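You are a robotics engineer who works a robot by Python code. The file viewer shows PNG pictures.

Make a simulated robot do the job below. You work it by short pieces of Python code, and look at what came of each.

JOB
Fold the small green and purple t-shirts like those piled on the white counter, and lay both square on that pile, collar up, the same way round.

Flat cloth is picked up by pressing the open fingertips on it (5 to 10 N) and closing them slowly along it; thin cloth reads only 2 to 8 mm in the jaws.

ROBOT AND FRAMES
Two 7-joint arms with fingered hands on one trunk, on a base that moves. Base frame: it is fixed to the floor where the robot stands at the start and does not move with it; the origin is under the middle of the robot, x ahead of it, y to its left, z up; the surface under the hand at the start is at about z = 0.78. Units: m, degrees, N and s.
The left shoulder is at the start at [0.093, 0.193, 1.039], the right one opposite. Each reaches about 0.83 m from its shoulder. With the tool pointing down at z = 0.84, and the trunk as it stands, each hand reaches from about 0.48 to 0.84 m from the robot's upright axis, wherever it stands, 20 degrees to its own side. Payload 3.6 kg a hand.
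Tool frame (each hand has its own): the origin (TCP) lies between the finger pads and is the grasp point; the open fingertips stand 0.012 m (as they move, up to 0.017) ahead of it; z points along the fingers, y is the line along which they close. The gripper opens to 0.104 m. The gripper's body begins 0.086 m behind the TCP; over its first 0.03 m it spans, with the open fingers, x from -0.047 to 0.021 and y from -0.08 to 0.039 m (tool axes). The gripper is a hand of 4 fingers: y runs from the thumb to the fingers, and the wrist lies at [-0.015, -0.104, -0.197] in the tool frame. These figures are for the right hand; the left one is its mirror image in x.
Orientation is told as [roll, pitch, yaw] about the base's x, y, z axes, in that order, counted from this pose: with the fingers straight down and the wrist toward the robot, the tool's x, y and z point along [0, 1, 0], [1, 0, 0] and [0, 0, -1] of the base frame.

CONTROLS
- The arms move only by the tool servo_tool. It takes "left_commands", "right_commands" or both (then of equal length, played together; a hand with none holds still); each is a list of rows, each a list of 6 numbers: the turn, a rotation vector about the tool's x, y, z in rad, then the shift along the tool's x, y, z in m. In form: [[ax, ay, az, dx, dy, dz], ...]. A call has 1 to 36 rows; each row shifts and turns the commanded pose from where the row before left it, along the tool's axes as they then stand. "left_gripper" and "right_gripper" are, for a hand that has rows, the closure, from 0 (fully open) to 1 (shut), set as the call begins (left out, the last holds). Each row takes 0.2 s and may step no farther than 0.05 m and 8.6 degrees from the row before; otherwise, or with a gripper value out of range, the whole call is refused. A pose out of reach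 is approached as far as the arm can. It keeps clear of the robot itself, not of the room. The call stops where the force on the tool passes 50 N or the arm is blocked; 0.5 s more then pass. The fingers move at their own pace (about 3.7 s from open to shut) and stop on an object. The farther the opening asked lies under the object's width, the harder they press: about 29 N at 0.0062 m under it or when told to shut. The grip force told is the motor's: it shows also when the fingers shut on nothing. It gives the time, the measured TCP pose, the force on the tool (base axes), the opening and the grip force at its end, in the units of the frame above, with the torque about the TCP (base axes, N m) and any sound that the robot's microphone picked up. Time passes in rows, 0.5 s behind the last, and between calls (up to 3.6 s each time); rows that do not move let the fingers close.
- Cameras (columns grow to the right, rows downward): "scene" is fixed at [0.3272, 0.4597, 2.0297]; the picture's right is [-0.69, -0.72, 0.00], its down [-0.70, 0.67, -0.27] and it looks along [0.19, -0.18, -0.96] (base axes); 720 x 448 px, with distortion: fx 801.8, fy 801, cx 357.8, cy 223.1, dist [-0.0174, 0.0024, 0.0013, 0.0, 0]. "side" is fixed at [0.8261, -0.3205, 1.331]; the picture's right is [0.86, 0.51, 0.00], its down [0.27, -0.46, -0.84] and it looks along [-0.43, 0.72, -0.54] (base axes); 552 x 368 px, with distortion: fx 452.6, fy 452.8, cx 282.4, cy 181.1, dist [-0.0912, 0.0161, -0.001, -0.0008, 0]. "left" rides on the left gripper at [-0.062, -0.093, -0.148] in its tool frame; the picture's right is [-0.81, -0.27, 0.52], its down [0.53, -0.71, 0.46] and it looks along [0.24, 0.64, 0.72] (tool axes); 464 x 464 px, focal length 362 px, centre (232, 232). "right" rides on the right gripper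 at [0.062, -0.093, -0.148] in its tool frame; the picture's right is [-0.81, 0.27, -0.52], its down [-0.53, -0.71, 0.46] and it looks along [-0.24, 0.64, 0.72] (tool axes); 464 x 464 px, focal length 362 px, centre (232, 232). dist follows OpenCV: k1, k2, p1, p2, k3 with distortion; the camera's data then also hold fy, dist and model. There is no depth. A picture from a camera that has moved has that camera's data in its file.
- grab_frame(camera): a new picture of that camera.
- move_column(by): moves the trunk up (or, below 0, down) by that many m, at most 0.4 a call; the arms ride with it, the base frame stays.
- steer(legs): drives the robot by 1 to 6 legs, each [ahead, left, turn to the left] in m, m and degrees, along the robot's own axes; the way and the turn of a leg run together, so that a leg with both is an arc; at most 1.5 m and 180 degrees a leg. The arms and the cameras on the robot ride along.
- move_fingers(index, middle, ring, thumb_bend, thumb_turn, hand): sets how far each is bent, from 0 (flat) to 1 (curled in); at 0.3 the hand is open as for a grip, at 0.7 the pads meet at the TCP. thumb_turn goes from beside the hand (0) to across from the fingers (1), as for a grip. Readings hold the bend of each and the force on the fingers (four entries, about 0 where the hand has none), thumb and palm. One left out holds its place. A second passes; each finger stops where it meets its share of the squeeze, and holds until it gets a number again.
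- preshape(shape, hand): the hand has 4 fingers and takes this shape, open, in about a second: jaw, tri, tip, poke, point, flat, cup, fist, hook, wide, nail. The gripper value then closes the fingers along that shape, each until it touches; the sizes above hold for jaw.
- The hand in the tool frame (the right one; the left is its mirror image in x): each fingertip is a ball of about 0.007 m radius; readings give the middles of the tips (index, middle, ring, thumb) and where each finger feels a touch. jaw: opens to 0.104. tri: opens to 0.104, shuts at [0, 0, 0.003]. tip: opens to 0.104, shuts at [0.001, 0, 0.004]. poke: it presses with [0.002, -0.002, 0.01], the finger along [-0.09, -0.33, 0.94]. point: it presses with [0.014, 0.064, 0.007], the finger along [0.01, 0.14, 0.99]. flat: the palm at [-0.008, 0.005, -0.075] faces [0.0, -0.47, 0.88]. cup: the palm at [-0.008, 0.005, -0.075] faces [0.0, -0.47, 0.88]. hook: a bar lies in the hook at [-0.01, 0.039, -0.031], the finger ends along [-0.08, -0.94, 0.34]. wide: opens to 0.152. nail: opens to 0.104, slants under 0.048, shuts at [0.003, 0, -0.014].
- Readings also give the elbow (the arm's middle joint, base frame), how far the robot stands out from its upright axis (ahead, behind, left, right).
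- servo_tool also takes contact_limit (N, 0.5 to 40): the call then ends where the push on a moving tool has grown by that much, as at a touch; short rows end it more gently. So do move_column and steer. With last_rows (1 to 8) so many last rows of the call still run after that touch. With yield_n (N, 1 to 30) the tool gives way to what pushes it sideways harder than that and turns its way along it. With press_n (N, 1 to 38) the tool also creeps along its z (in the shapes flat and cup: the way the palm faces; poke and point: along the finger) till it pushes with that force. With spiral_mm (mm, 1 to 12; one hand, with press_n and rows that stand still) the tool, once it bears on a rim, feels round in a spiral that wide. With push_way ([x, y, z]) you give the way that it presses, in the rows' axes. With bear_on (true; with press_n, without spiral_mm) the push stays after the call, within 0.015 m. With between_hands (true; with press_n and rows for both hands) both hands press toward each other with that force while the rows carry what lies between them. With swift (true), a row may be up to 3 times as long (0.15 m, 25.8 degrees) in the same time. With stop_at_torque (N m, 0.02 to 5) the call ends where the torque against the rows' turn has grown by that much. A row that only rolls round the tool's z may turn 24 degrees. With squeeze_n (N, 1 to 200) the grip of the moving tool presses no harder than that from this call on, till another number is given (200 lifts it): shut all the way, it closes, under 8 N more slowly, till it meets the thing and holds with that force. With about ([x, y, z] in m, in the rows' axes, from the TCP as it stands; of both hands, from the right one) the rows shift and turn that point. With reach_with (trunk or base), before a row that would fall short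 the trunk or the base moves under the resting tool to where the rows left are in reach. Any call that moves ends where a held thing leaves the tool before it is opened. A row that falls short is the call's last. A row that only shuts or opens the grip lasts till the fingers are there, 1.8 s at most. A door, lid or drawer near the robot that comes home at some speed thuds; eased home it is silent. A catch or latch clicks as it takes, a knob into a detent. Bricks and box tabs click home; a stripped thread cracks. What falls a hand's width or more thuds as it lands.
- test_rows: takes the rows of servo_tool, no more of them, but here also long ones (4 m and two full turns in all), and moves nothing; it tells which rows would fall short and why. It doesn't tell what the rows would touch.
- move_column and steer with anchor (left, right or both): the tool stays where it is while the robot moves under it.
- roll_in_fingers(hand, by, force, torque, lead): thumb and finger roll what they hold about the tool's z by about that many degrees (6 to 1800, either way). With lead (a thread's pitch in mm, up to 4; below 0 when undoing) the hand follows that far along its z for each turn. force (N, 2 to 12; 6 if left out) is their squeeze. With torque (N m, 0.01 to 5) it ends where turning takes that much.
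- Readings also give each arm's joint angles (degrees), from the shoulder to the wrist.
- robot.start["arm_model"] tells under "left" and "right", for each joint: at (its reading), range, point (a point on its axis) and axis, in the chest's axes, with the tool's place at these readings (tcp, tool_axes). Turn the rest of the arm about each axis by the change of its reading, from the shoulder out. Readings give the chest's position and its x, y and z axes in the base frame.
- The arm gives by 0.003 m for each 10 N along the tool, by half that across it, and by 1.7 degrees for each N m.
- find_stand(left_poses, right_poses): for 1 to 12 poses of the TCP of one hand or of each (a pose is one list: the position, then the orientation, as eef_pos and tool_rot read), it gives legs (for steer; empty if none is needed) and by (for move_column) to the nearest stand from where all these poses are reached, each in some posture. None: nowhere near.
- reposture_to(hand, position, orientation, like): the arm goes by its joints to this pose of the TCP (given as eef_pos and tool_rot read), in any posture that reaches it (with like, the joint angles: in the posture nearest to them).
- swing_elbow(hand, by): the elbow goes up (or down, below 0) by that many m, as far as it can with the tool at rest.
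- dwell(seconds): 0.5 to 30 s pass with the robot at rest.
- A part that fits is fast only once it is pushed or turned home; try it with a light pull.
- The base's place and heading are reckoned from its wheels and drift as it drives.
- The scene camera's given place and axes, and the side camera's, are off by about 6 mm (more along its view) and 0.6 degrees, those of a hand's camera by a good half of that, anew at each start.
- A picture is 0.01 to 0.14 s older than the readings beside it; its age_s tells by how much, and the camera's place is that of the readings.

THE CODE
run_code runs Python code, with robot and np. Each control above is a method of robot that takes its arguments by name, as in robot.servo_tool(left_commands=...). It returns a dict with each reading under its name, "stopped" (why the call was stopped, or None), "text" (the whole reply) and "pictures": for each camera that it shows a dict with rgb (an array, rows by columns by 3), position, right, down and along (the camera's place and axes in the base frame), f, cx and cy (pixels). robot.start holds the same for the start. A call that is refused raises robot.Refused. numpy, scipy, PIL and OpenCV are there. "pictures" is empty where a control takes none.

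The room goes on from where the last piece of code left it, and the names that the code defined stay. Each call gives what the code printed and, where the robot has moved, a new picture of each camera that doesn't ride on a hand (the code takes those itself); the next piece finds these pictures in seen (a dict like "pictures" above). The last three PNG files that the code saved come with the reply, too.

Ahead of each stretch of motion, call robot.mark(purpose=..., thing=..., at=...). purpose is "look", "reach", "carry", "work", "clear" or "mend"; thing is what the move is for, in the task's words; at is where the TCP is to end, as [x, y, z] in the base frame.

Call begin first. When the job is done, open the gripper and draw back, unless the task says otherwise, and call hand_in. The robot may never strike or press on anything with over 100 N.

Request:
begin()

```text
The code runs in /workdir/runs/start0.
clock: 0.0
left_eef_pos: [0.4492, 0.3475, 1.0169]
left_tool_rot: [0.0, -0.1, 0.1]
left_contact_force: [0.0, 0.0, 0.0]
left_moment: [0.0, 0.0, 0.0]
left_opening: 0.104
left_grasp_force: 0.1
left_shape: jaw
left_bend: [0.3, 0.3, 0.3, 0.3, 0.97]
left_finger forces: [0.0, 0.0, 0.1, 0.0, 0.0, 0.0]
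left_fingertips: [[-0.0058, 0.0583, 0.003], [0.0114, 0.0596, 0.004], [0.0264, 0.0595, 0.0005], [0.0001, -0.0591, 0.0018]]
left_joint angles: [99.4, 80.1, -23.3, 120.2, 83.9, -97.5, 34.1]
left_elbow: [0.163, 0.498, 1.034]
right_eef_pos: [0.4892, -0.0, 1.0103]
right_tool_rot: [0.0, 0.0, 0.1]
right_contact_force: [0.0, 0.0, 0.0]
right_moment: [0.0, 0.0, 0.0]
right_opening: 0.1036
right_grasp_force: 0.1
right_shape: jaw
right_bend: [0.3, 0.3, 0.3, 0.3, 0.97]
right_finger forces: [0.1, 0.1, 0.1, 0.0, 0.0, 0.0]
right_fingertips: [[0.0056, 0.0575, 0.0029], [-0.0106, 0.0591, 0.0038], [-0.0286, 0.0598, -0.0004], [0.0, -0.0582, 0.0029]]
right_joint angles: [148.8, 25.2, -82.2, 112.8, -101.2, 96.4, -93.9]
right_elbow: [0.362, -0.299, 1.157]
trunk travel left (down, up): [-0.267, 0.269]
robot x, y, heading: [0.0032, -0.0002, -0.0]
stands out: [0.56, 0.29, 0.57, 0.36]
chest position: [0.0764, 0.0, 1.0508]
chest axes: [[0.8101, 0.0, -0.5863], [0.0, 1.0, 0.0], [0.5863, 0.0, 0.8101]]
at 0 s; pictures: scene, side
```

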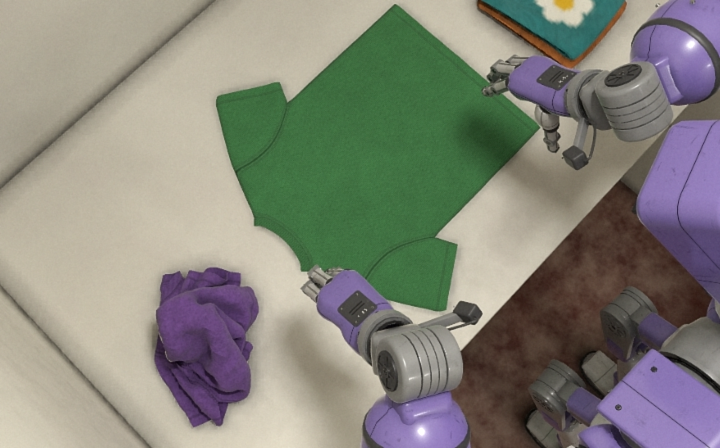

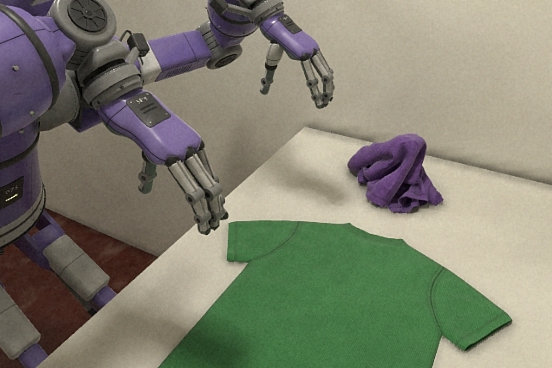

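```python
import numpy as np, cv2
from PIL import Image
print(robot.start.keys())
P={}
for c in ['scene','side','left','right']:
    r=robot.grab_frame(camera=c)
    print(r.keys())
    P[c]=r['pictures'][c]
    print({k:v for k,v in P[c].items() if k!='rgb'})
def save(n,rgb,s=2):
    Image.fromarray(cv2.resize(rgb,None,fx=s,fy=s,interpolation=cv2.INTER_CUBIC)).save(n)
save('scene.png',P['scene']['rgb'])
save('left.png',P['left']['rgb'])
save('right.png',P['right']['rgb'])
print(robot.start['arm_model'])
```

```text
dict_keys(['stopped', 'text', 'clock', 'left_eef_pos', 'left_tool_rot', 'left_contact_force', 'left_moment', 'left_opening', 'left_grasp_force', 'left_shape', 'left_bend', 'left_finger forces', 'left_fingertips', 'left_joint angles', 'left_elbow', 'right_eef_pos', 'right_tool_rot', 'right_contact_force', 'right_moment', 'right_opening', 'right_grasp_force', 'right_shape', 'right_bend', 'right_finger forces', 'right_fingertips', 'right_joint angles', 'right_elbow', 'trunk travel left (down, up)', 'robot x, y, heading', 'stands out', 'chest position', 'chest axes', 'pictures', 'arm_model'])
dict_keys(['stopped', 'text', 'taken', 'pictures'])
{'position': array([0.3272, 0.4597, 2.0297]), 'right': array([-0.6928, -0.7211,  0.    ]), 'down': array([-0.6952,  0.6679, -0.266 ]), 'along': array([ 0.1918, -0.1843, -0.964 ]), 'f': 801.8, 'cx': 357.8, 'cy': 223.1, 'fy': 801.0, 'dist': array([-0.0174,  0.0024,  0.0013,  0.    ,  0.    ]), 'model': 'radial', 'age_s': 0.032}
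dict_keys(['stopped', 'text', 'taken', 'pictures'])
{'position': array([ 0.8261, -0.3205,  1.331 ]), 'right': array([0.8604, 0.5096, 0.    ]), 'down': array([ 0.2749, -0.4642, -0.842 ]), 'along': array([-0.4291,  0.7245, -0.5395]), 'f': 452.6, 'cx': 282.4, 'cy': 181.1, 'fy': 452.8, 'dist': array([-0.0912,  0.0161, -0.001 , -0.0008,  0.    ]), 'model': 'radial', 'age_s': 0.046}
dict_keys(['stopped', 'text', 'taken', 'pictures'])
{'position': array([0.3566, 0.2845, 1.1641]), 'right': array([-0.2734, -0.8103, -0.5182]), 'down': array([-0.7142,  0.532 , -0.4548]), 'along': array([ 0.6443,  0.2458, -0.7242]), 'f': 362.0, 'cx': 232.0, 'cy': 232.0, 'age_s': 0.041}
dict_keys(['stopped', 'text', 'taken', 'pictures'])
{'position': array([0.3965, 0.0616, 1.1571]), 'right': array([ 0.2762, -0.8105,  0.5165]), 'down': array([-0.7135, -0.533 , -0.4548]), 'along': array([ 0.6439, -0.2428, -0.7255]), 'f': 362.0, 'cx': 232.0, 'cy': 232.0, 'age_s': 0.041}
{'left': {'at': [99.41, 80.08, -23.32, 120.2, 83.91, -97.46, 34.07], 'range': [[-66.0, 170.0], [-23.0, 147.0], [-147.0, 147.0], [2.0, 144.0], [-164.0, 164.0], [-115.0, 115.0], [-172.0, 172.0]], 'point': [[0.02, 0.1246, 0.0], [0.02, 0.1926, 0.0], [0.0359, 0.2848, 0.0026], [0.0799, 0.498, 0.0371], [0.0984, 0.4707, 0.1279], [0.1214, 0.3621, 0.2893], [0.174, 0.3622, 0.2732]], 'axis': [[0.0, -1.0, 0.0], [-0.1635, 0.0, 0.9865], [-0.1699, -0.9851, -0.0282], [0.9571, -0.1582, -0.2427], [-0.1173, 0.5544, -0.824], [-0.1619, -0.8293, -0.5349], [-0.9563, -0.0019, 0.2923]], 'slides': [False, False, False, False, False, False, False], 'tcp': [0.3218, 0.3475, 0.1911], 'tool_axes': [[-0.0023, 1.0, -0.001], [0.809, 0.0025, 0.5878], [0.5878, 0.0005, -0.809]]}, 'right': {'at': [148.76, 25.21, -82.17, 112.84, -101.19, 96.42, -93.94], 'range': [[-66.0, 170.0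], [-23.0, 147.0], [-147.0, 147.0], [2.0, 144.0], [-164.0, 164.0], [-115.0, 115.0], [-172.0, 172.0]], 'point': [[0.02, -0.1246, 0.0], [0.02, -0.1926, 0.0], [0.0639, -0.2325, 0.0724], [0.1694, -0.2994, 0.2539], [0.175, -0.2093, 0.2886], [0.1578, -0.0152, 0.3077], [0.2104, -0.0151, 0.2915]], 'axis': [[0.0, -1.0, 0.0], [0.855, 0.0, -0.5186], [0.4692, -0.4259, 0.7736], [-0.8772, -0.1233, 0.4641], [-0.0878, 0.9914, 0.0974], [-0.293, 0.0678, -0.9537], [0.9559, 0.0008, -0.2936]], 'slides': [False, False, False, False, False, False, False], 'tcp': [0.3581, 0.0, 0.2092], 'tool_axes': [[-0.001, 1.0, -0.0006], [0.8098, 0.0012, 0.5868], [0.5868, 0.0001, -0.8098]]}}
at 0 s; pictures: scene.png, left.png, right.png
```

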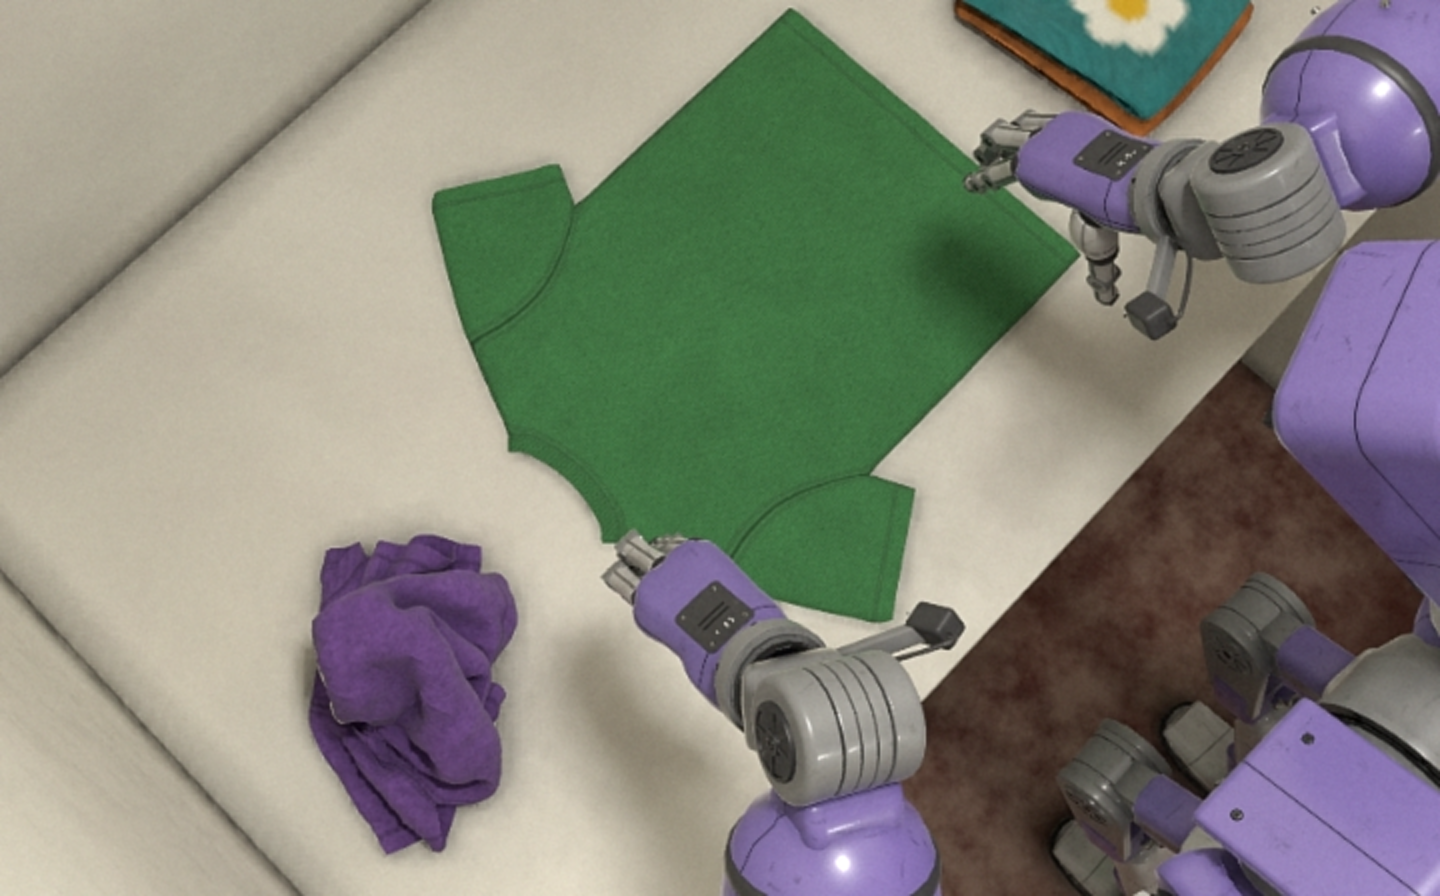

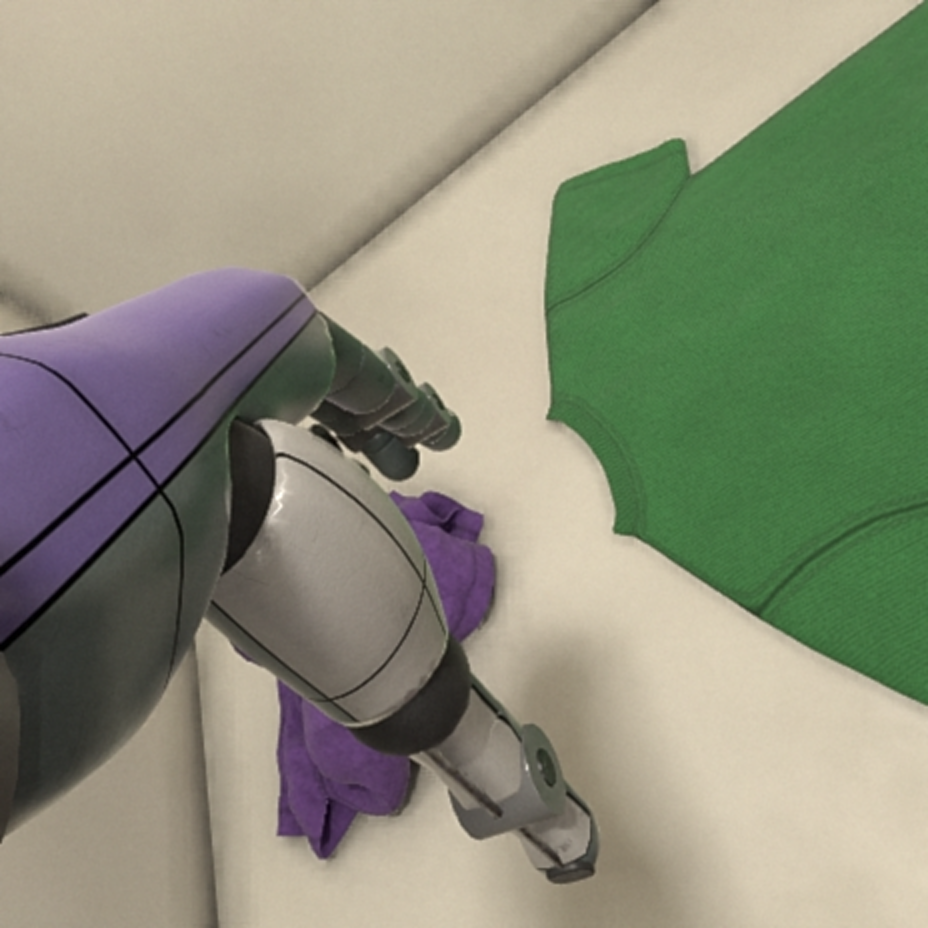

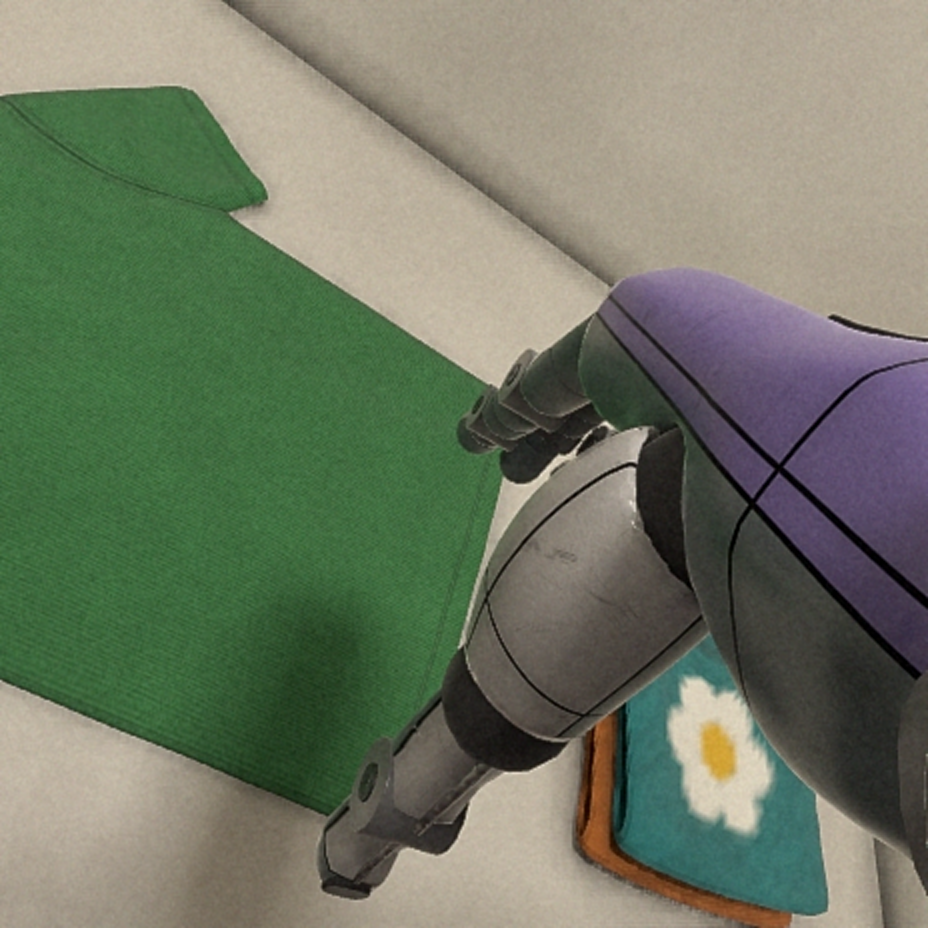

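```python
from scipy.spatial.transform import Rotation as Rot
def Kd(p):
    K=np.array([[p['f'],0,p['cx']],[0,p.get('fy',p['f']),p['cy']],[0,0,1.]])
    return K,np.array(p.get('dist',np.zeros(5)),float)
def Rc(p): return np.array([p['right'],p['down'],p['along']],float)
def ray(p,uv):
    K,d=Kd(p); n=cv2.undistortPoints(np.array(uv,float).reshape(-1,1,2),K,d).reshape(-1,2)
    v=np.c_[n,np.ones(len(n))]@Rc(p); return v/np.linalg.norm(v,axis=1)[:,None]
def bp(p,uv,z=0.78):
    v=ray(p,uv); o=np.array(p['position']); t=(z-o[2])/v[:,2]; return o+v*t[:,None]
def proj(p,X):
    K,d=Kd(p); X=np.array(X,float).reshape(-1,3); c=(X-p['position'])@Rc(p).T
    x=c[:,0]/c[:,2]; y=c[:,1]/c[:,2]; r2=x*x+y*y; k=1+d[0]*r2+d[1]*r2*r2+d[4]*r2**3
    xd=x*k+2*d[2]*x*y+d[3]*(r2+2*x*x); yd=y*k+d[2]*(r2+2*y*y)+2*d[3]*x*y
    uv=np.c_[K[0,0]*xd+K[0,2],K[1,1]*yd+K[1,2]]; uv[(c[:,2]<=0)|(r2>1.5)]=-1000; return uv
def tri(lst):
    A=np.zeros((3,3));b=np.zeros(3)
    for p,uv in lst:
        v=ray(p,[uv])[0]; M=np.eye(3)-np.outer(v,v); A+=M; b+=M@p['position']
    X=np.linalg.solve(A,b); return X,[np.round(proj(p,X)[0]-uv,1) for p,uv in lst]
def top(p,z=0.78,xr=(0.25,1.05),yr=(-0.5,0.85),res=0.001,grid=0.1,name=None):
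    xs=np.arange(xr[1],xr[0],-res); ys=np.arange(yr[1],yr[0],-res)
    Y,X=np.meshgrid(ys,xs); uv=proj(p,np.c_[X.ravel(),Y.ravel(),np.full(X.size,z)]).astype(np.float32)
    im=cv2.remap(p['rgb'],uv[:,0].reshape(X.shape),uv[:,1].reshape(X.shape),cv2.INTER_CUBIC)
    if grid:
        ov=im.copy()
        for x in np.arange(np.ceil(xr[0]/grid)*grid,xr[1],grid):
            r=int(round((xr[1]-x)/res)); cv2.line(ov,(0,r),(im.shape[1],r),(255,255,0),1); cv2.putText(im,'%.2f'%x,(2,r-2),0,0.45,(255,0,0),1); cv2.putText(ov,'%.2f'%x,(2,r-2),0,0.45,(255,0,0),1)
        for y in np.arange(np.ceil(yr[0]/grid)*grid,yr[1],grid):
            c=int(round((yr[1]-y)/res)); cv2.line(ov,(c,0),(c,im.shape[0]),(255,255,0),1); cv2.putText(im,'%.2f'%y,(c+2,12),0,0.45,(255,0,0),1); cv2.putText(ov,'%.2f'%y,(c+2,12),0,0.45,(255,0,0),1)
        im=cv2.addWeighted(im,0.7,ov,0.3,0)
    if name: Image.fromarray(im).save(name)
    return im
P0=dict(P)
top(P['scene'],name='t1.png');top(P['right'],name='t2.png');top(P['side'],name='t3.png')
```

```text
at 0 s; pictures: t1.png, t2.png, t3.png
```

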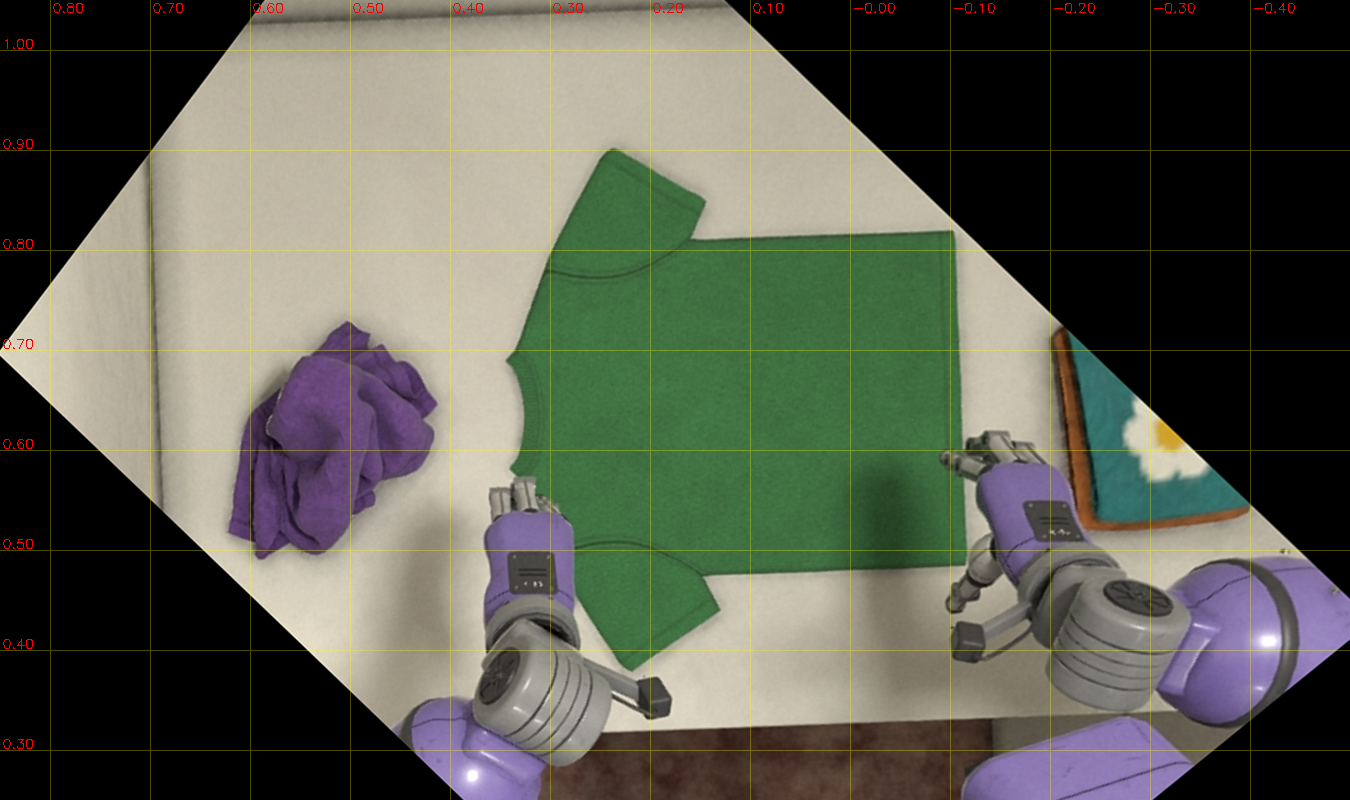

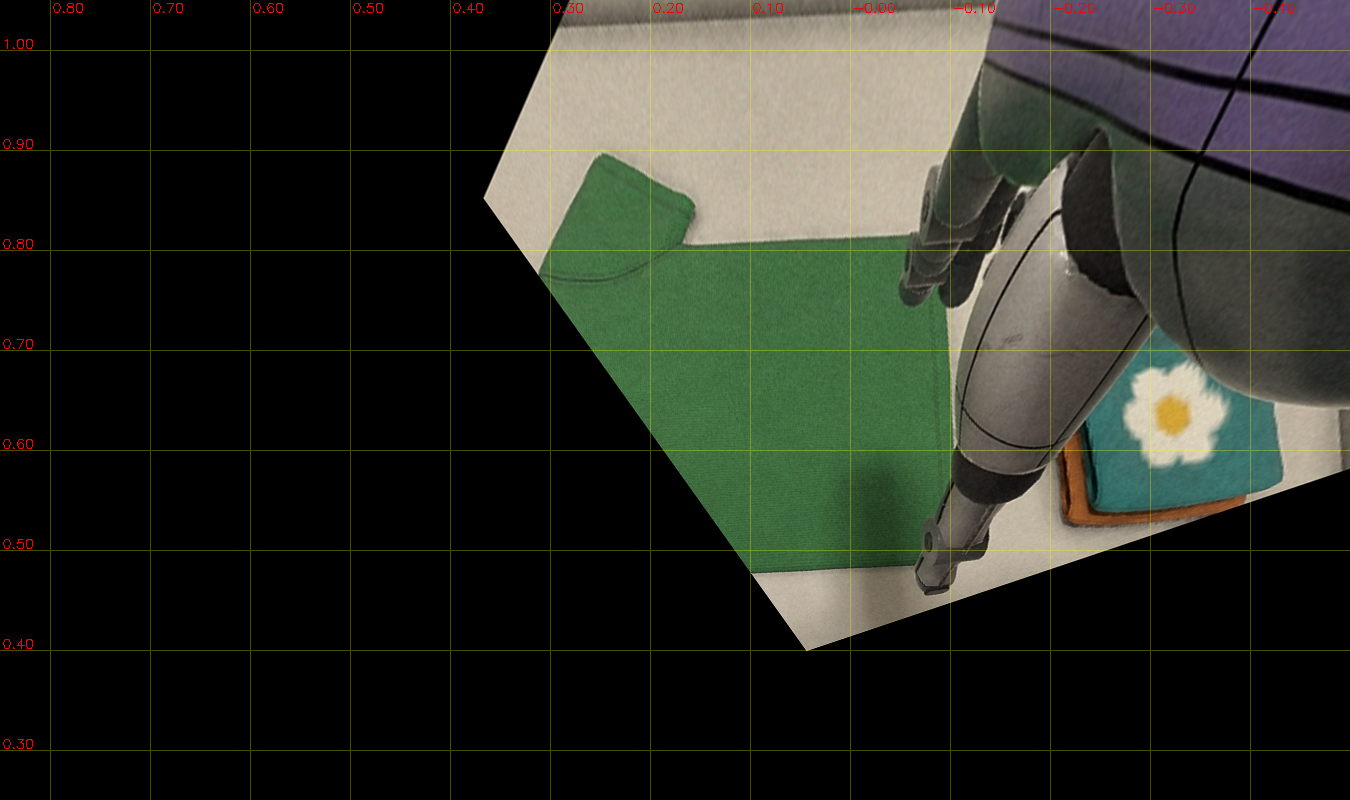

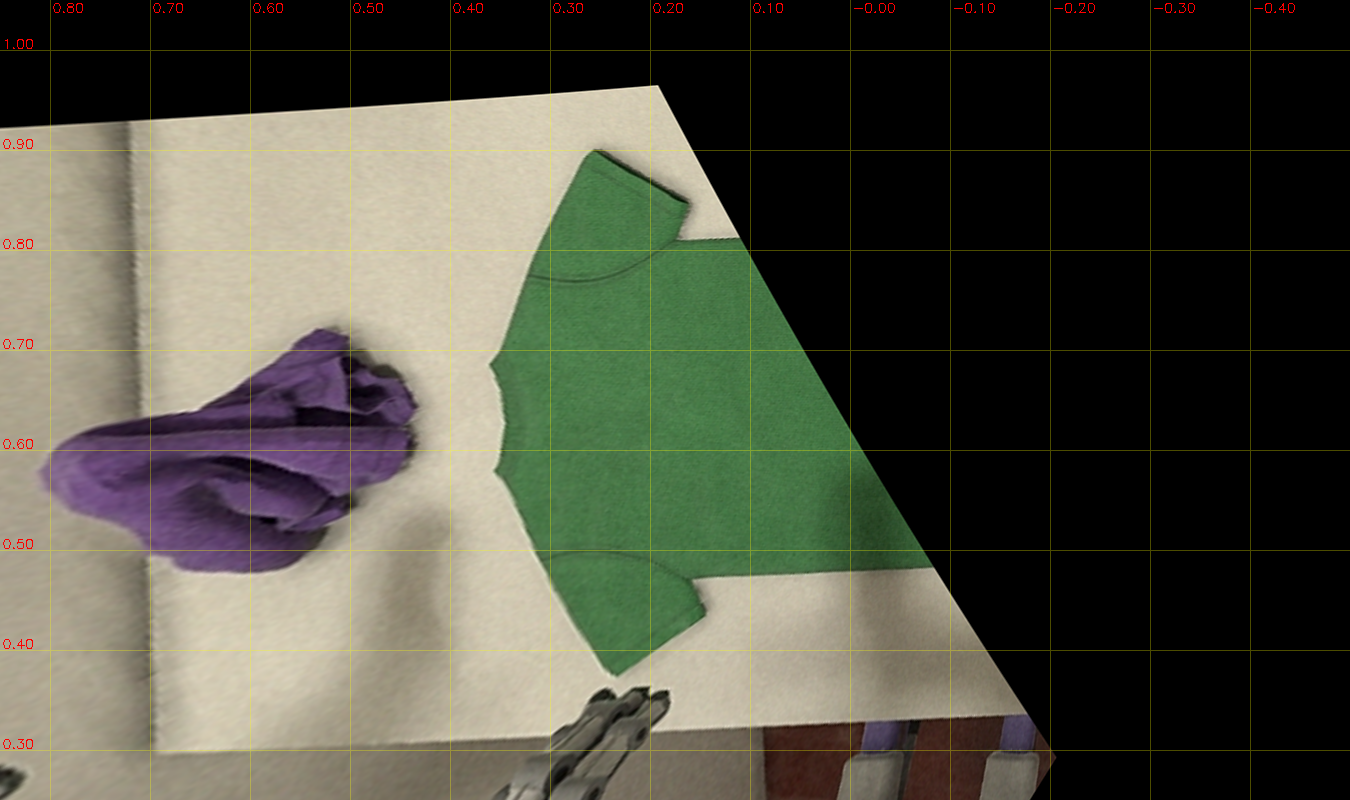

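```python
R0=np.array([[0,1,0],[1,0,0],[0,0,-1.]]).T
def RM(rpy): return Rot.from_euler('xyz',rpy,degrees=True).as_matrix()@R0
def RPY(R): return Rot.from_matrix(R@R0.T).as_euler('xyz',degrees=True)
S=dict(robot.start)
def cur(h): return np.array(S[h+'_eef_pos'],float),RM(S[h+'_tool_rot'])
def rows_from(p,R,poses):
    out=[]
    for q,Q in poses:
        out.append(list(map(float,np.r_[Rot.from_matrix(R.T@Q).as_rotvec(),R.T@(np.array(q)-p)]))); p,R=np.array(q,float),Q
    return out
def crop(p,box,s,name=None):
    x0,y0,x1,y1=box; im=cv2.resize(p['rgb'][y0:y1,x0:x1],None,fx=s,fy=s,interpolation=cv2.INTER_CUBIC)
    if name: Image.fromarray(im).save(name)
    return im
print(tri([(P['scene'],(574,60.5)),(P['right'],(306,421))]))
print(tri([(P['scene'],(565,1.5)),(P['right'],(359,375))]))
for a,b,c in [((217,98),(278,96),None),((279,82.5),(341,69),(133,100)),((287,103),(345,87),(114,105))]:
    print(tri([(P['scene'],a),(P['left'],b)]+([(P['right'],c)] if c else [])))
print(bp(P['right'],[(308,421),(413,455),(409,395),(310,355)],0.81))
for L,Rr in [([[0.875,0.22,0.79,0,0,0],[0.59,0.22,0.80,0,0,0]],[[0.80,-0.08,0.79,0,0,0],[0.66,-0.08,0.80,0,0,0]]),
             ([[0.40,0.2,0.79,0,0,0],[0.7,0.22,0.80,0,0,0]],[[0.5,-0.08,0.79,0,0,0],[0.66,-0.08,0.80,0,0,0]]),
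             ([[0.40,0.2,0.79,0,0,-30],[0.875,0.22,0.79,0,0,0]],[[0.5,-0.08,0.79,0,0,0],[0.8,-0.08,0.79,0,0,0]])]:
    r=robot.find_stand(left_poses=L,right_poses=Rr); print(r)
r=robot.test_rows(left_commands=rows_from(*cur('left'),[([0.40,0.2,0.79],RM([0,0,0]))]));print(r)
r=robot.test_rows(left_commands=rows_from(*cur('left'),[([0.875,0.22,0.79],RM([0,0,0]))]));print(r)
crop(P['right'],(270,300,464,464),5,'a.png');crop(P['scene'],(140,250,280,440),5,'b.png');crop(P['side'],(330,120,460,225),7,'c.png')
```

```text
(array([ 0.52959824, -0.23212894,  0.79802966]), [array([-4.3,  0.3]), array([3.5, 6. ])])
(array([ 0.61194105, -0.29621469,  0.81214927]), [array([-3.9,  0.5]), array([3.3, 4.5])])
(array([0.8967734 , 0.2452722 , 0.78425563]), [array([-1.6,  1.9]), array([ 1.8, -2. ])])
(array([0.8421003 , 0.15161094, 0.78819659]), [array([-0.9,  2.5]), array([2.2, 1.5]), array([ 3.6, -2.6])])
(array([0.80615215, 0.16573947, 0.78744493]), [array([-0.7,  1.7]), array([1.4, 0.4]), array([ 2.1, -1.4])])
[[ 0.53028816 -0.21917835  0.81      ]
 [ 0.55554207 -0.39183491  0.81      ]
 [ 0.63089471 -0.38861892  0.81      ]
 [ 0.60464058 -0.20865127  0.81      ]]
{'stopped': None, 'text': 'legs: [[0.225, -0.15, 0.0]]\nby: -0.1', 'legs': [[0.225, -0.15, 0.0]], 'by': -0.1, 'pictures': {}}
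{'stopped': None, 'text': 'legs: [[0.075, 0.15, 0.0]]\nby: 0.1', 'legs': [[0.075, 0.15, 0.0]], 'by': 0.1, 'pictures': {}}
{'stopped': None, 'text': 'legs: [[0.3, -0.075, 0.0]]\nby: 0.2', 'legs': [[0.3, -0.075, 0.0]], 'by': 0.2, 'pictures': {}}
{'stopped': None, 'text': 'left hand would fall short: row 1 (row 1: joint 4 at its end (1 is at the shoulder); short by 0.112 m and 0.0 degrees; the last pose is in reach with the trunk moved by 0.1 m; with reach_with the robot looks for a place from which the rows are in reach)\nleft fingertips at the last pose, as now bent (base frame): [[0.458, 0.194, 0.787], [0.459, 0.211, 0.786], [0.46, 0.227, 0.79], [0.341, 0.2, 0.788]]', 'left hand would fall short': 'row 1 (row 1: joint 4 at its end (1 is at the shoulder); short by 0.112 m and 0.0 degrees; the last pose is in reach with the trunk moved by 0.1 m; with reach_with the robot looks for a place from which the rows are in reach)', 'left fingertips at the last pose, as now bent (base frame)': [[0.458, 0.194, 0.787], [0.459, 0.211, 0.786], [0.46, 0.227, 0.79], [0.341, 0.2, 0.788]], 'pictures': {}}
{'stopped': None, 'text': 'left hand would fall short: row 1 (row 1: the arm is stretched; short by 0.092 m and 0.0 degrees; no clear posture reaches the last pose from here; it does with the base 0.1 m ahead and 0.0 to the left and the trunk moved by -0.15; with reach_with the robot looks for a place from which the rows are in reach)\nleft fingertips at the last pose, as now bent (base frame): [[0.933, 0.214, 0.787], [0.934, 0.231, 0.786], [0.935, 0.247, 0.79], [0.816, 0.22, 0.788]]', 'left hand would fall short': 'row 1 (row 1: the arm is stretched; short by 0.092 m and 0.0 degrees; no clear posture reaches the last pose from here; it does with the base 0.1 m ahead and 0.0 to the left and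 the trunk moved by -0.15; with reach_with the robot looks for a place from which the rows are in reach)', 'left fingertips at the last pose, as now bent (base frame)': [[0.933, 0.214, 0.787], [0.934, 0.231, 0.786], [0.935, 0.247, 0.79], [0.816, 0.22, 0.788]], 'pictures': {}}
at 0 s; pictures: scene, side, a.png, b.png, c.png
```

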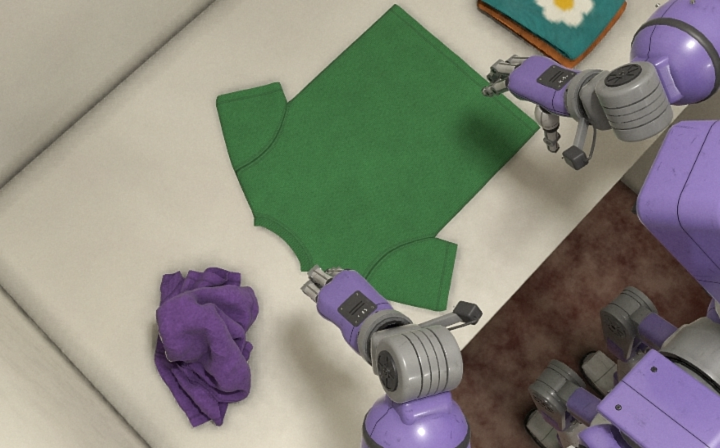

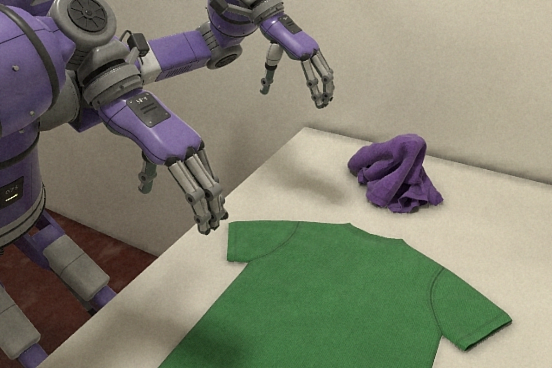

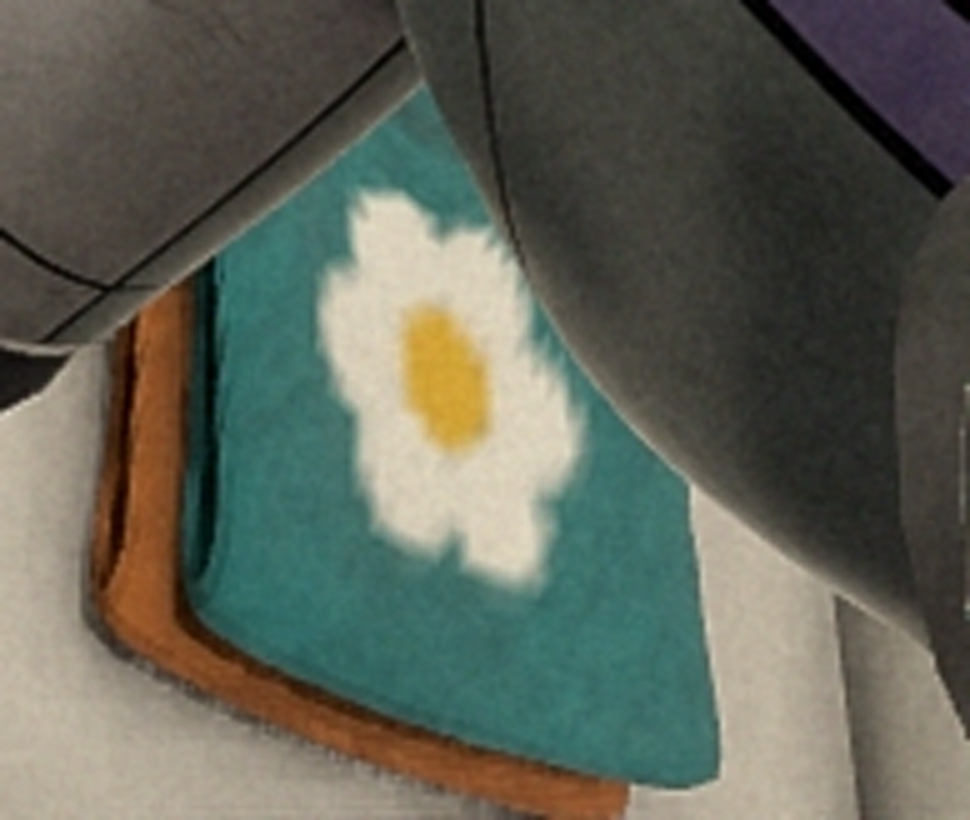

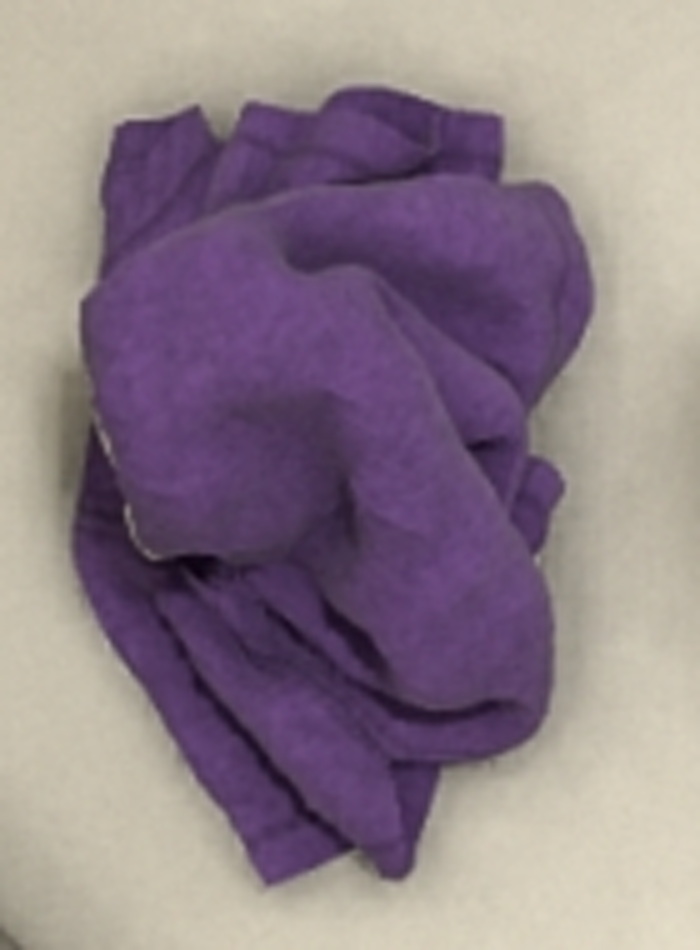

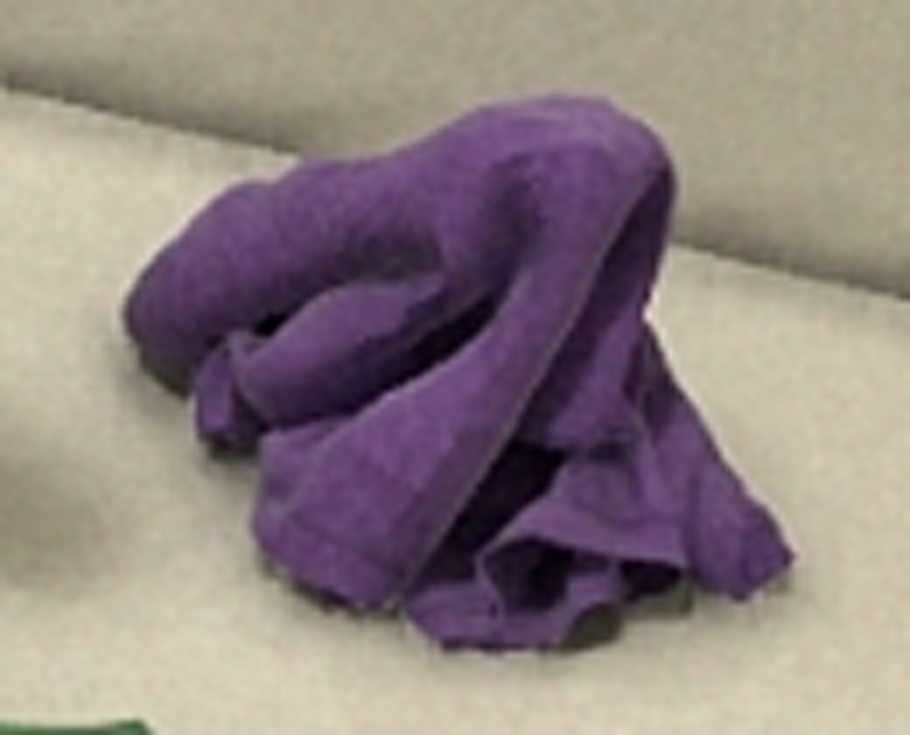

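```python
from scipy.optimize import least_squares
AM=robot.start['arm_model']
def rv(a,t):
    K=np.array([[0,-a[2],a[1]],[a[2],0,-a[0]],[-a[1],a[0],0]]); return np.eye(3)+np.sin(t)*K+(1-np.cos(t))*K@K
AMn={h:dict(at=np.array(m['at']),pt=np.array(m['point']),ax=np.array(m['axis'])/np.linalg.norm(m['axis'],axis=1)[:,None],tcp=np.array(m['tcp']),T=np.array(m['tool_axes']).T,rg=np.array(m['range'])) for h,m in AM.items()}
def fk(h,q,cp,cR,pts=False):
    m=AMn[h]; R=np.eye(3); t=np.zeros(3); J=[]
    for i in range(7):
        J.append(R@m['pt'][i]+t)
        r=rv(m['ax'][i],np.radians(q[i]-m['at'][i])); t=t+R@(m['pt'][i]-r@m['pt'][i]); R=R@r
    p=cR@(R@m['tcp']+t)+cp; Q=cR@R@m['T']
    return (p,Q,np.array(J)@cR.T+cp) if pts else (p,Q)
def chest(): return np.array(S['chest position'],float),np.array(S['chest axes'],float).T
for h in ['left','right']:
    p,Q,J=fk(h,S[h+'_joint angles'],*chest(),pts=True); print(p.round(3),RPY(Q).round(1)); print(J.round(3))
def ik(h,p,R,cp,cR,q0,w=0.0003):
    m=AMn[h]; q0=np.clip(q0,m['rg'][:,0]+2.1,m['rg'][:,1]-2.1)
    def f(q):
        a,Q=fk(h,q,cp,cR); return np.r_[a-p,0.2*Rot.from_matrix(Q@R.T).as_rotvec(),w*np.radians(q-q0)]
    s=least_squares(f,q0,bounds=(m['rg'][:,0]+2,m['rg'][:,1]-2),x_scale=50)
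    return s.x,np.linalg.norm(s.fun[:6])
for h,y in [('left',0.2),('right',-0.08)]:
  for yaw in [0,-30,-60,-90,30,60,90]:
    o=[]
    for x in np.arange(0.3,0.86,0.05):
        q,e=ik(h,np.array([x,y,0.79]),RM([0,0,yaw]),*chest(),np.array(S[h+'_joint angles'])); o.append(int(e*1000))
    print(h,yaw,o)
for uv,z in [((622,182),0),((530,420),0.05),((585,360),0.05),((605,305),0.45),((530,385),0.45),((600,405),0.8),((650,352),0.8),((637,205),1.05)]:
    print(uv,z,bp(P['scene'],[uv],z).round(3))
crop(P['side'],(0,0,200,368),3,'a.png');crop(P['scene'],(480,150,720,448),4,'b.png')
```

```text
[0.449 0.348 1.017] [ 0.  -0.1  0.2]
[[0.093 0.125 1.039]
 [0.093 0.193 1.039]
 [0.107 0.285 1.032]
 [0.163 0.498 1.034]
 [0.231 0.471 1.097]
 [0.344 0.362 1.214]
 [0.377 0.362 1.17 ]]
[0.489 0.    1.011] [ 0.  -0.1  0. ]
[[ 0.093 -0.125  1.039]
 [ 0.093 -0.193  1.039]
 [ 0.171 -0.232  1.072]
 [ 0.362 -0.299  1.157]
 [ 0.387 -0.209  1.182]
 [ 0.385 -0.015  1.208]
 [ 0.418 -0.015  1.164]]
left 0 [97, 64, 30, 0, 0, 0, 0, 0, 0, 0, 2, 39]
left -30 [67, 38, 7, 0, 0, 0, 0, 0, 0, 0, 19, 55]
left -60 [31, 2, 0, 0, 0, 0, 0, 0, 0, 17, 51, 86]
left -90 [0, 0, 0, 0, 0, 0, 0, 0, 21, 53, 86, 120]
left 30 [90, 58, 24, 0, 0, 0, 0, 0, 0, 0, 6, 43]
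left 60 [55, 26, 0, 0, 0, 0, 0, 0, 0, 0, 31, 67]
left 90 [58, 38, 18, 0, 0, 0, 0, 0, 0, 32, 66, 100]
right 0 [71, 45, 15, 0, 0, 0, 0, 0, 0, 0, 7, 44]
right -30 [38, 17, 0, 0, 0, 0, 0, 0, 0, 0, 19, 55]
right -60 [2, 0, 0, 0, 0, 0, 0, 0, 0, 15, 48, 82]
right -90 [0, 0, 0, 0, 0, 0, 0, 0, 20, 51, 83, 116]
right 30 [79, 46, 12, 0, 0, 0, 0, 0, 0, 14, 40, 69]
right 60 [51, 18, 0, 0, 2, 17, 32, 48, 65, 83, 103, 125]
right 90 [33, 23, 37, 51, 64, 78, 92, 57, 55, 69, 93, 123]
(622, 182) 0 [[ 0.325 -0.516  0.   ]]
(530, 420) 0.05 [[0.081 0.123 0.05 ]]
(585, 360) 0.05 [[ 0.085 -0.079  0.05 ]]
(605, 305) 0.45 [[ 0.179 -0.08   0.45 ]]
(530, 385) 0.45 [[0.176 0.143 0.45 ]]
(600, 405) 0.8 [[0.116 0.159 0.8  ]]
(650, 352) 0.8 [[0.116 0.044 0.8  ]]
(637, 205) 1.05 [[ 0.292 -0.002  1.05 ]]
at 0 s; pictures: a.png, b.png
```

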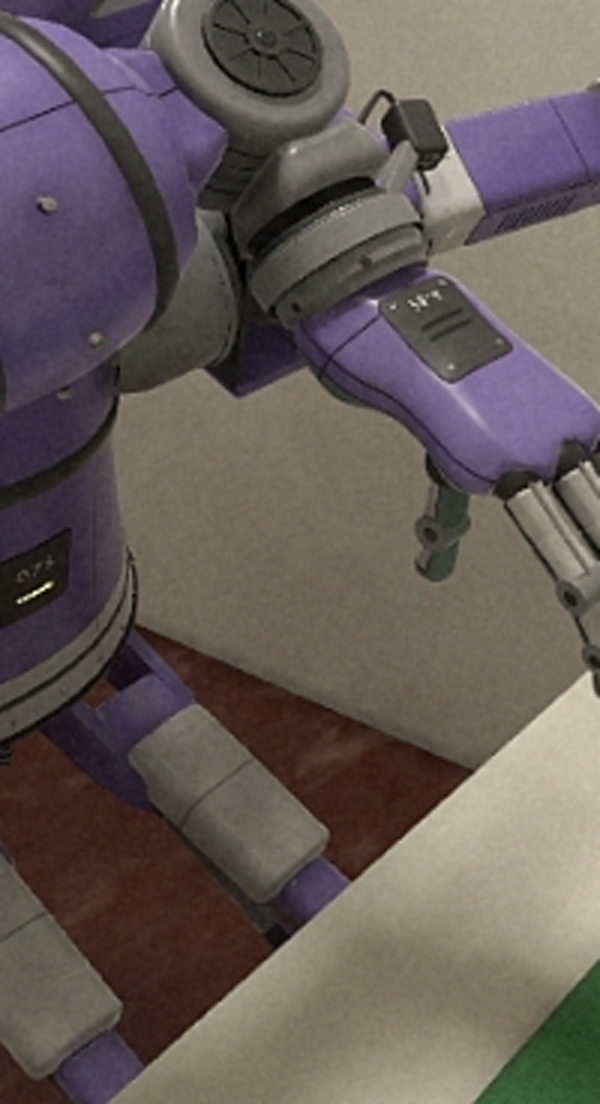

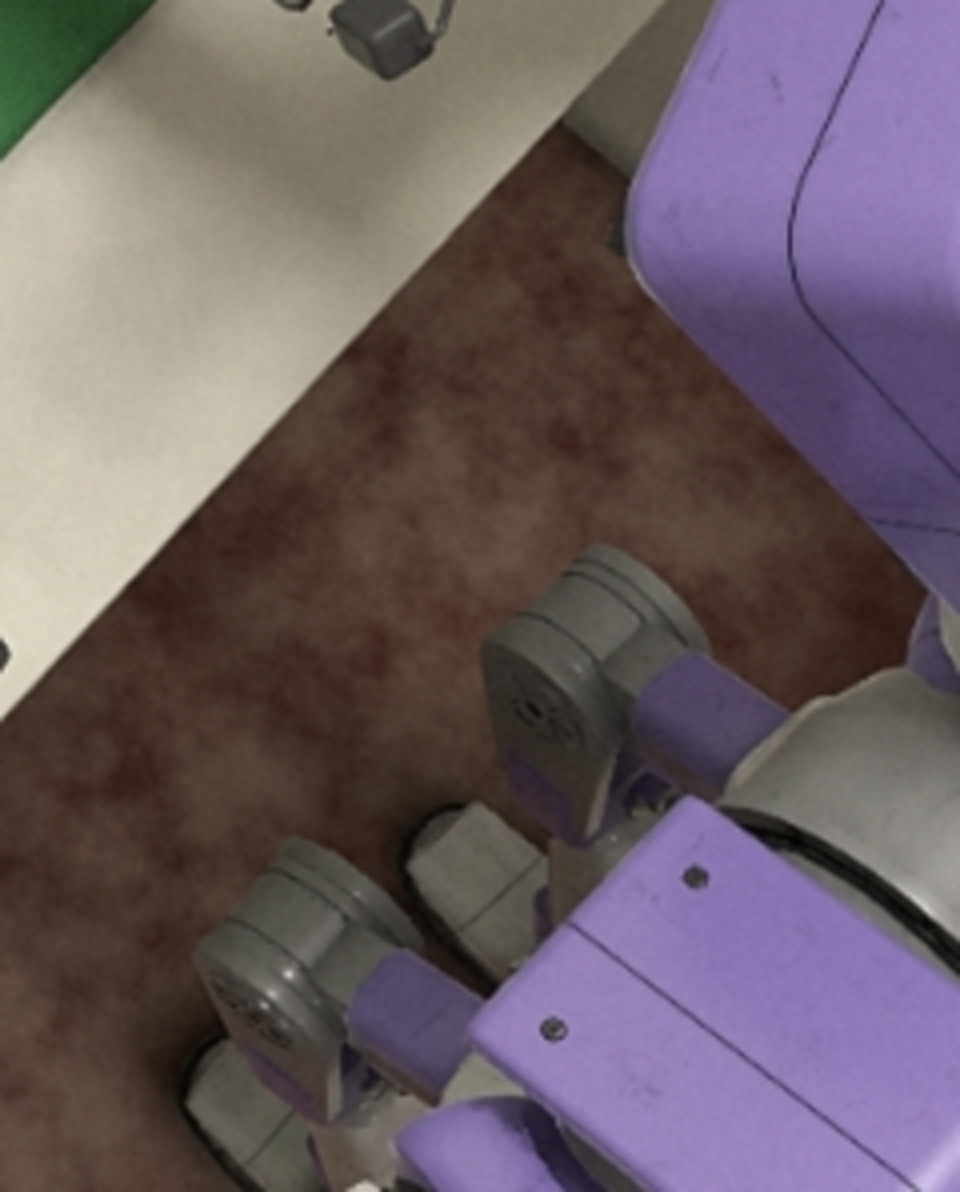

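```python
def tips(h,St=None):
    St=St or S
    p=np.array(St[h+'_eef_pos']);R=RM(St[h+'_tool_rot']); return np.array(St[h+'_fingertips'])@R.T+p
def zoom(p,c,r,s,marks=None):
    x0,y0=int(c[0]-r),int(c[1]-r)
    M=np.array([[s,0,-s*x0+ (s-1)/2],[0,s,-s*y0+(s-1)/2]],float)
    im=cv2.warpAffine(p['rgb'],M,(2*r*s,2*r*s),flags=cv2.INTER_CUBIC)
    if marks is not None:
        for u in marks:
            q=M@np.r_[u,1]; cv2.circle(im,(int(q[0]),int(q[1])),3,(255,0,0),-1)
    cv2.putText(im,'%d,%d x%d'%(x0,y0,s),(3,14),0,0.5,(255,255,0),1)
    return im
ims=[]
for cam in ['scene','side']:
    for h in ['left','right']:
        u=proj(P[cam],tips(h)); print(cam,h,u.round(1)); ims.append(zoom(P[cam],u.mean(0),50,6,u))
Image.fromarray(np.vstack([np.hstack(ims[:2]),np.hstack(ims[2:])])).save('a.png')
ims=[]
for h in ['left','right']:
    u=proj(P[h],tips(h)); ims.append(zoom(P[h],(232,320),140,3,u))
Image.fromarray(np.hstack(ims)).save('b.png')
```

```text
scene left [[326.9 274.2]
 [316.5 282.7]
 [307.9 290.3]
 [387.4 343. ]]
scene right [[484.1  90.8]
 [491.2  82.9]
 [500.2  73.1]
 [548.5 144.4]]
side left [[318.7 107.6]
 [323.7 105. ]
 [327.4 100.3]
 [263.8  93.2]]
side right [[219.3 218.7]
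 [211.9 227.2]
 [202.2 233. ]
 [144.7 192.8]]
at 0 s; pictures: a.png, b.png
```

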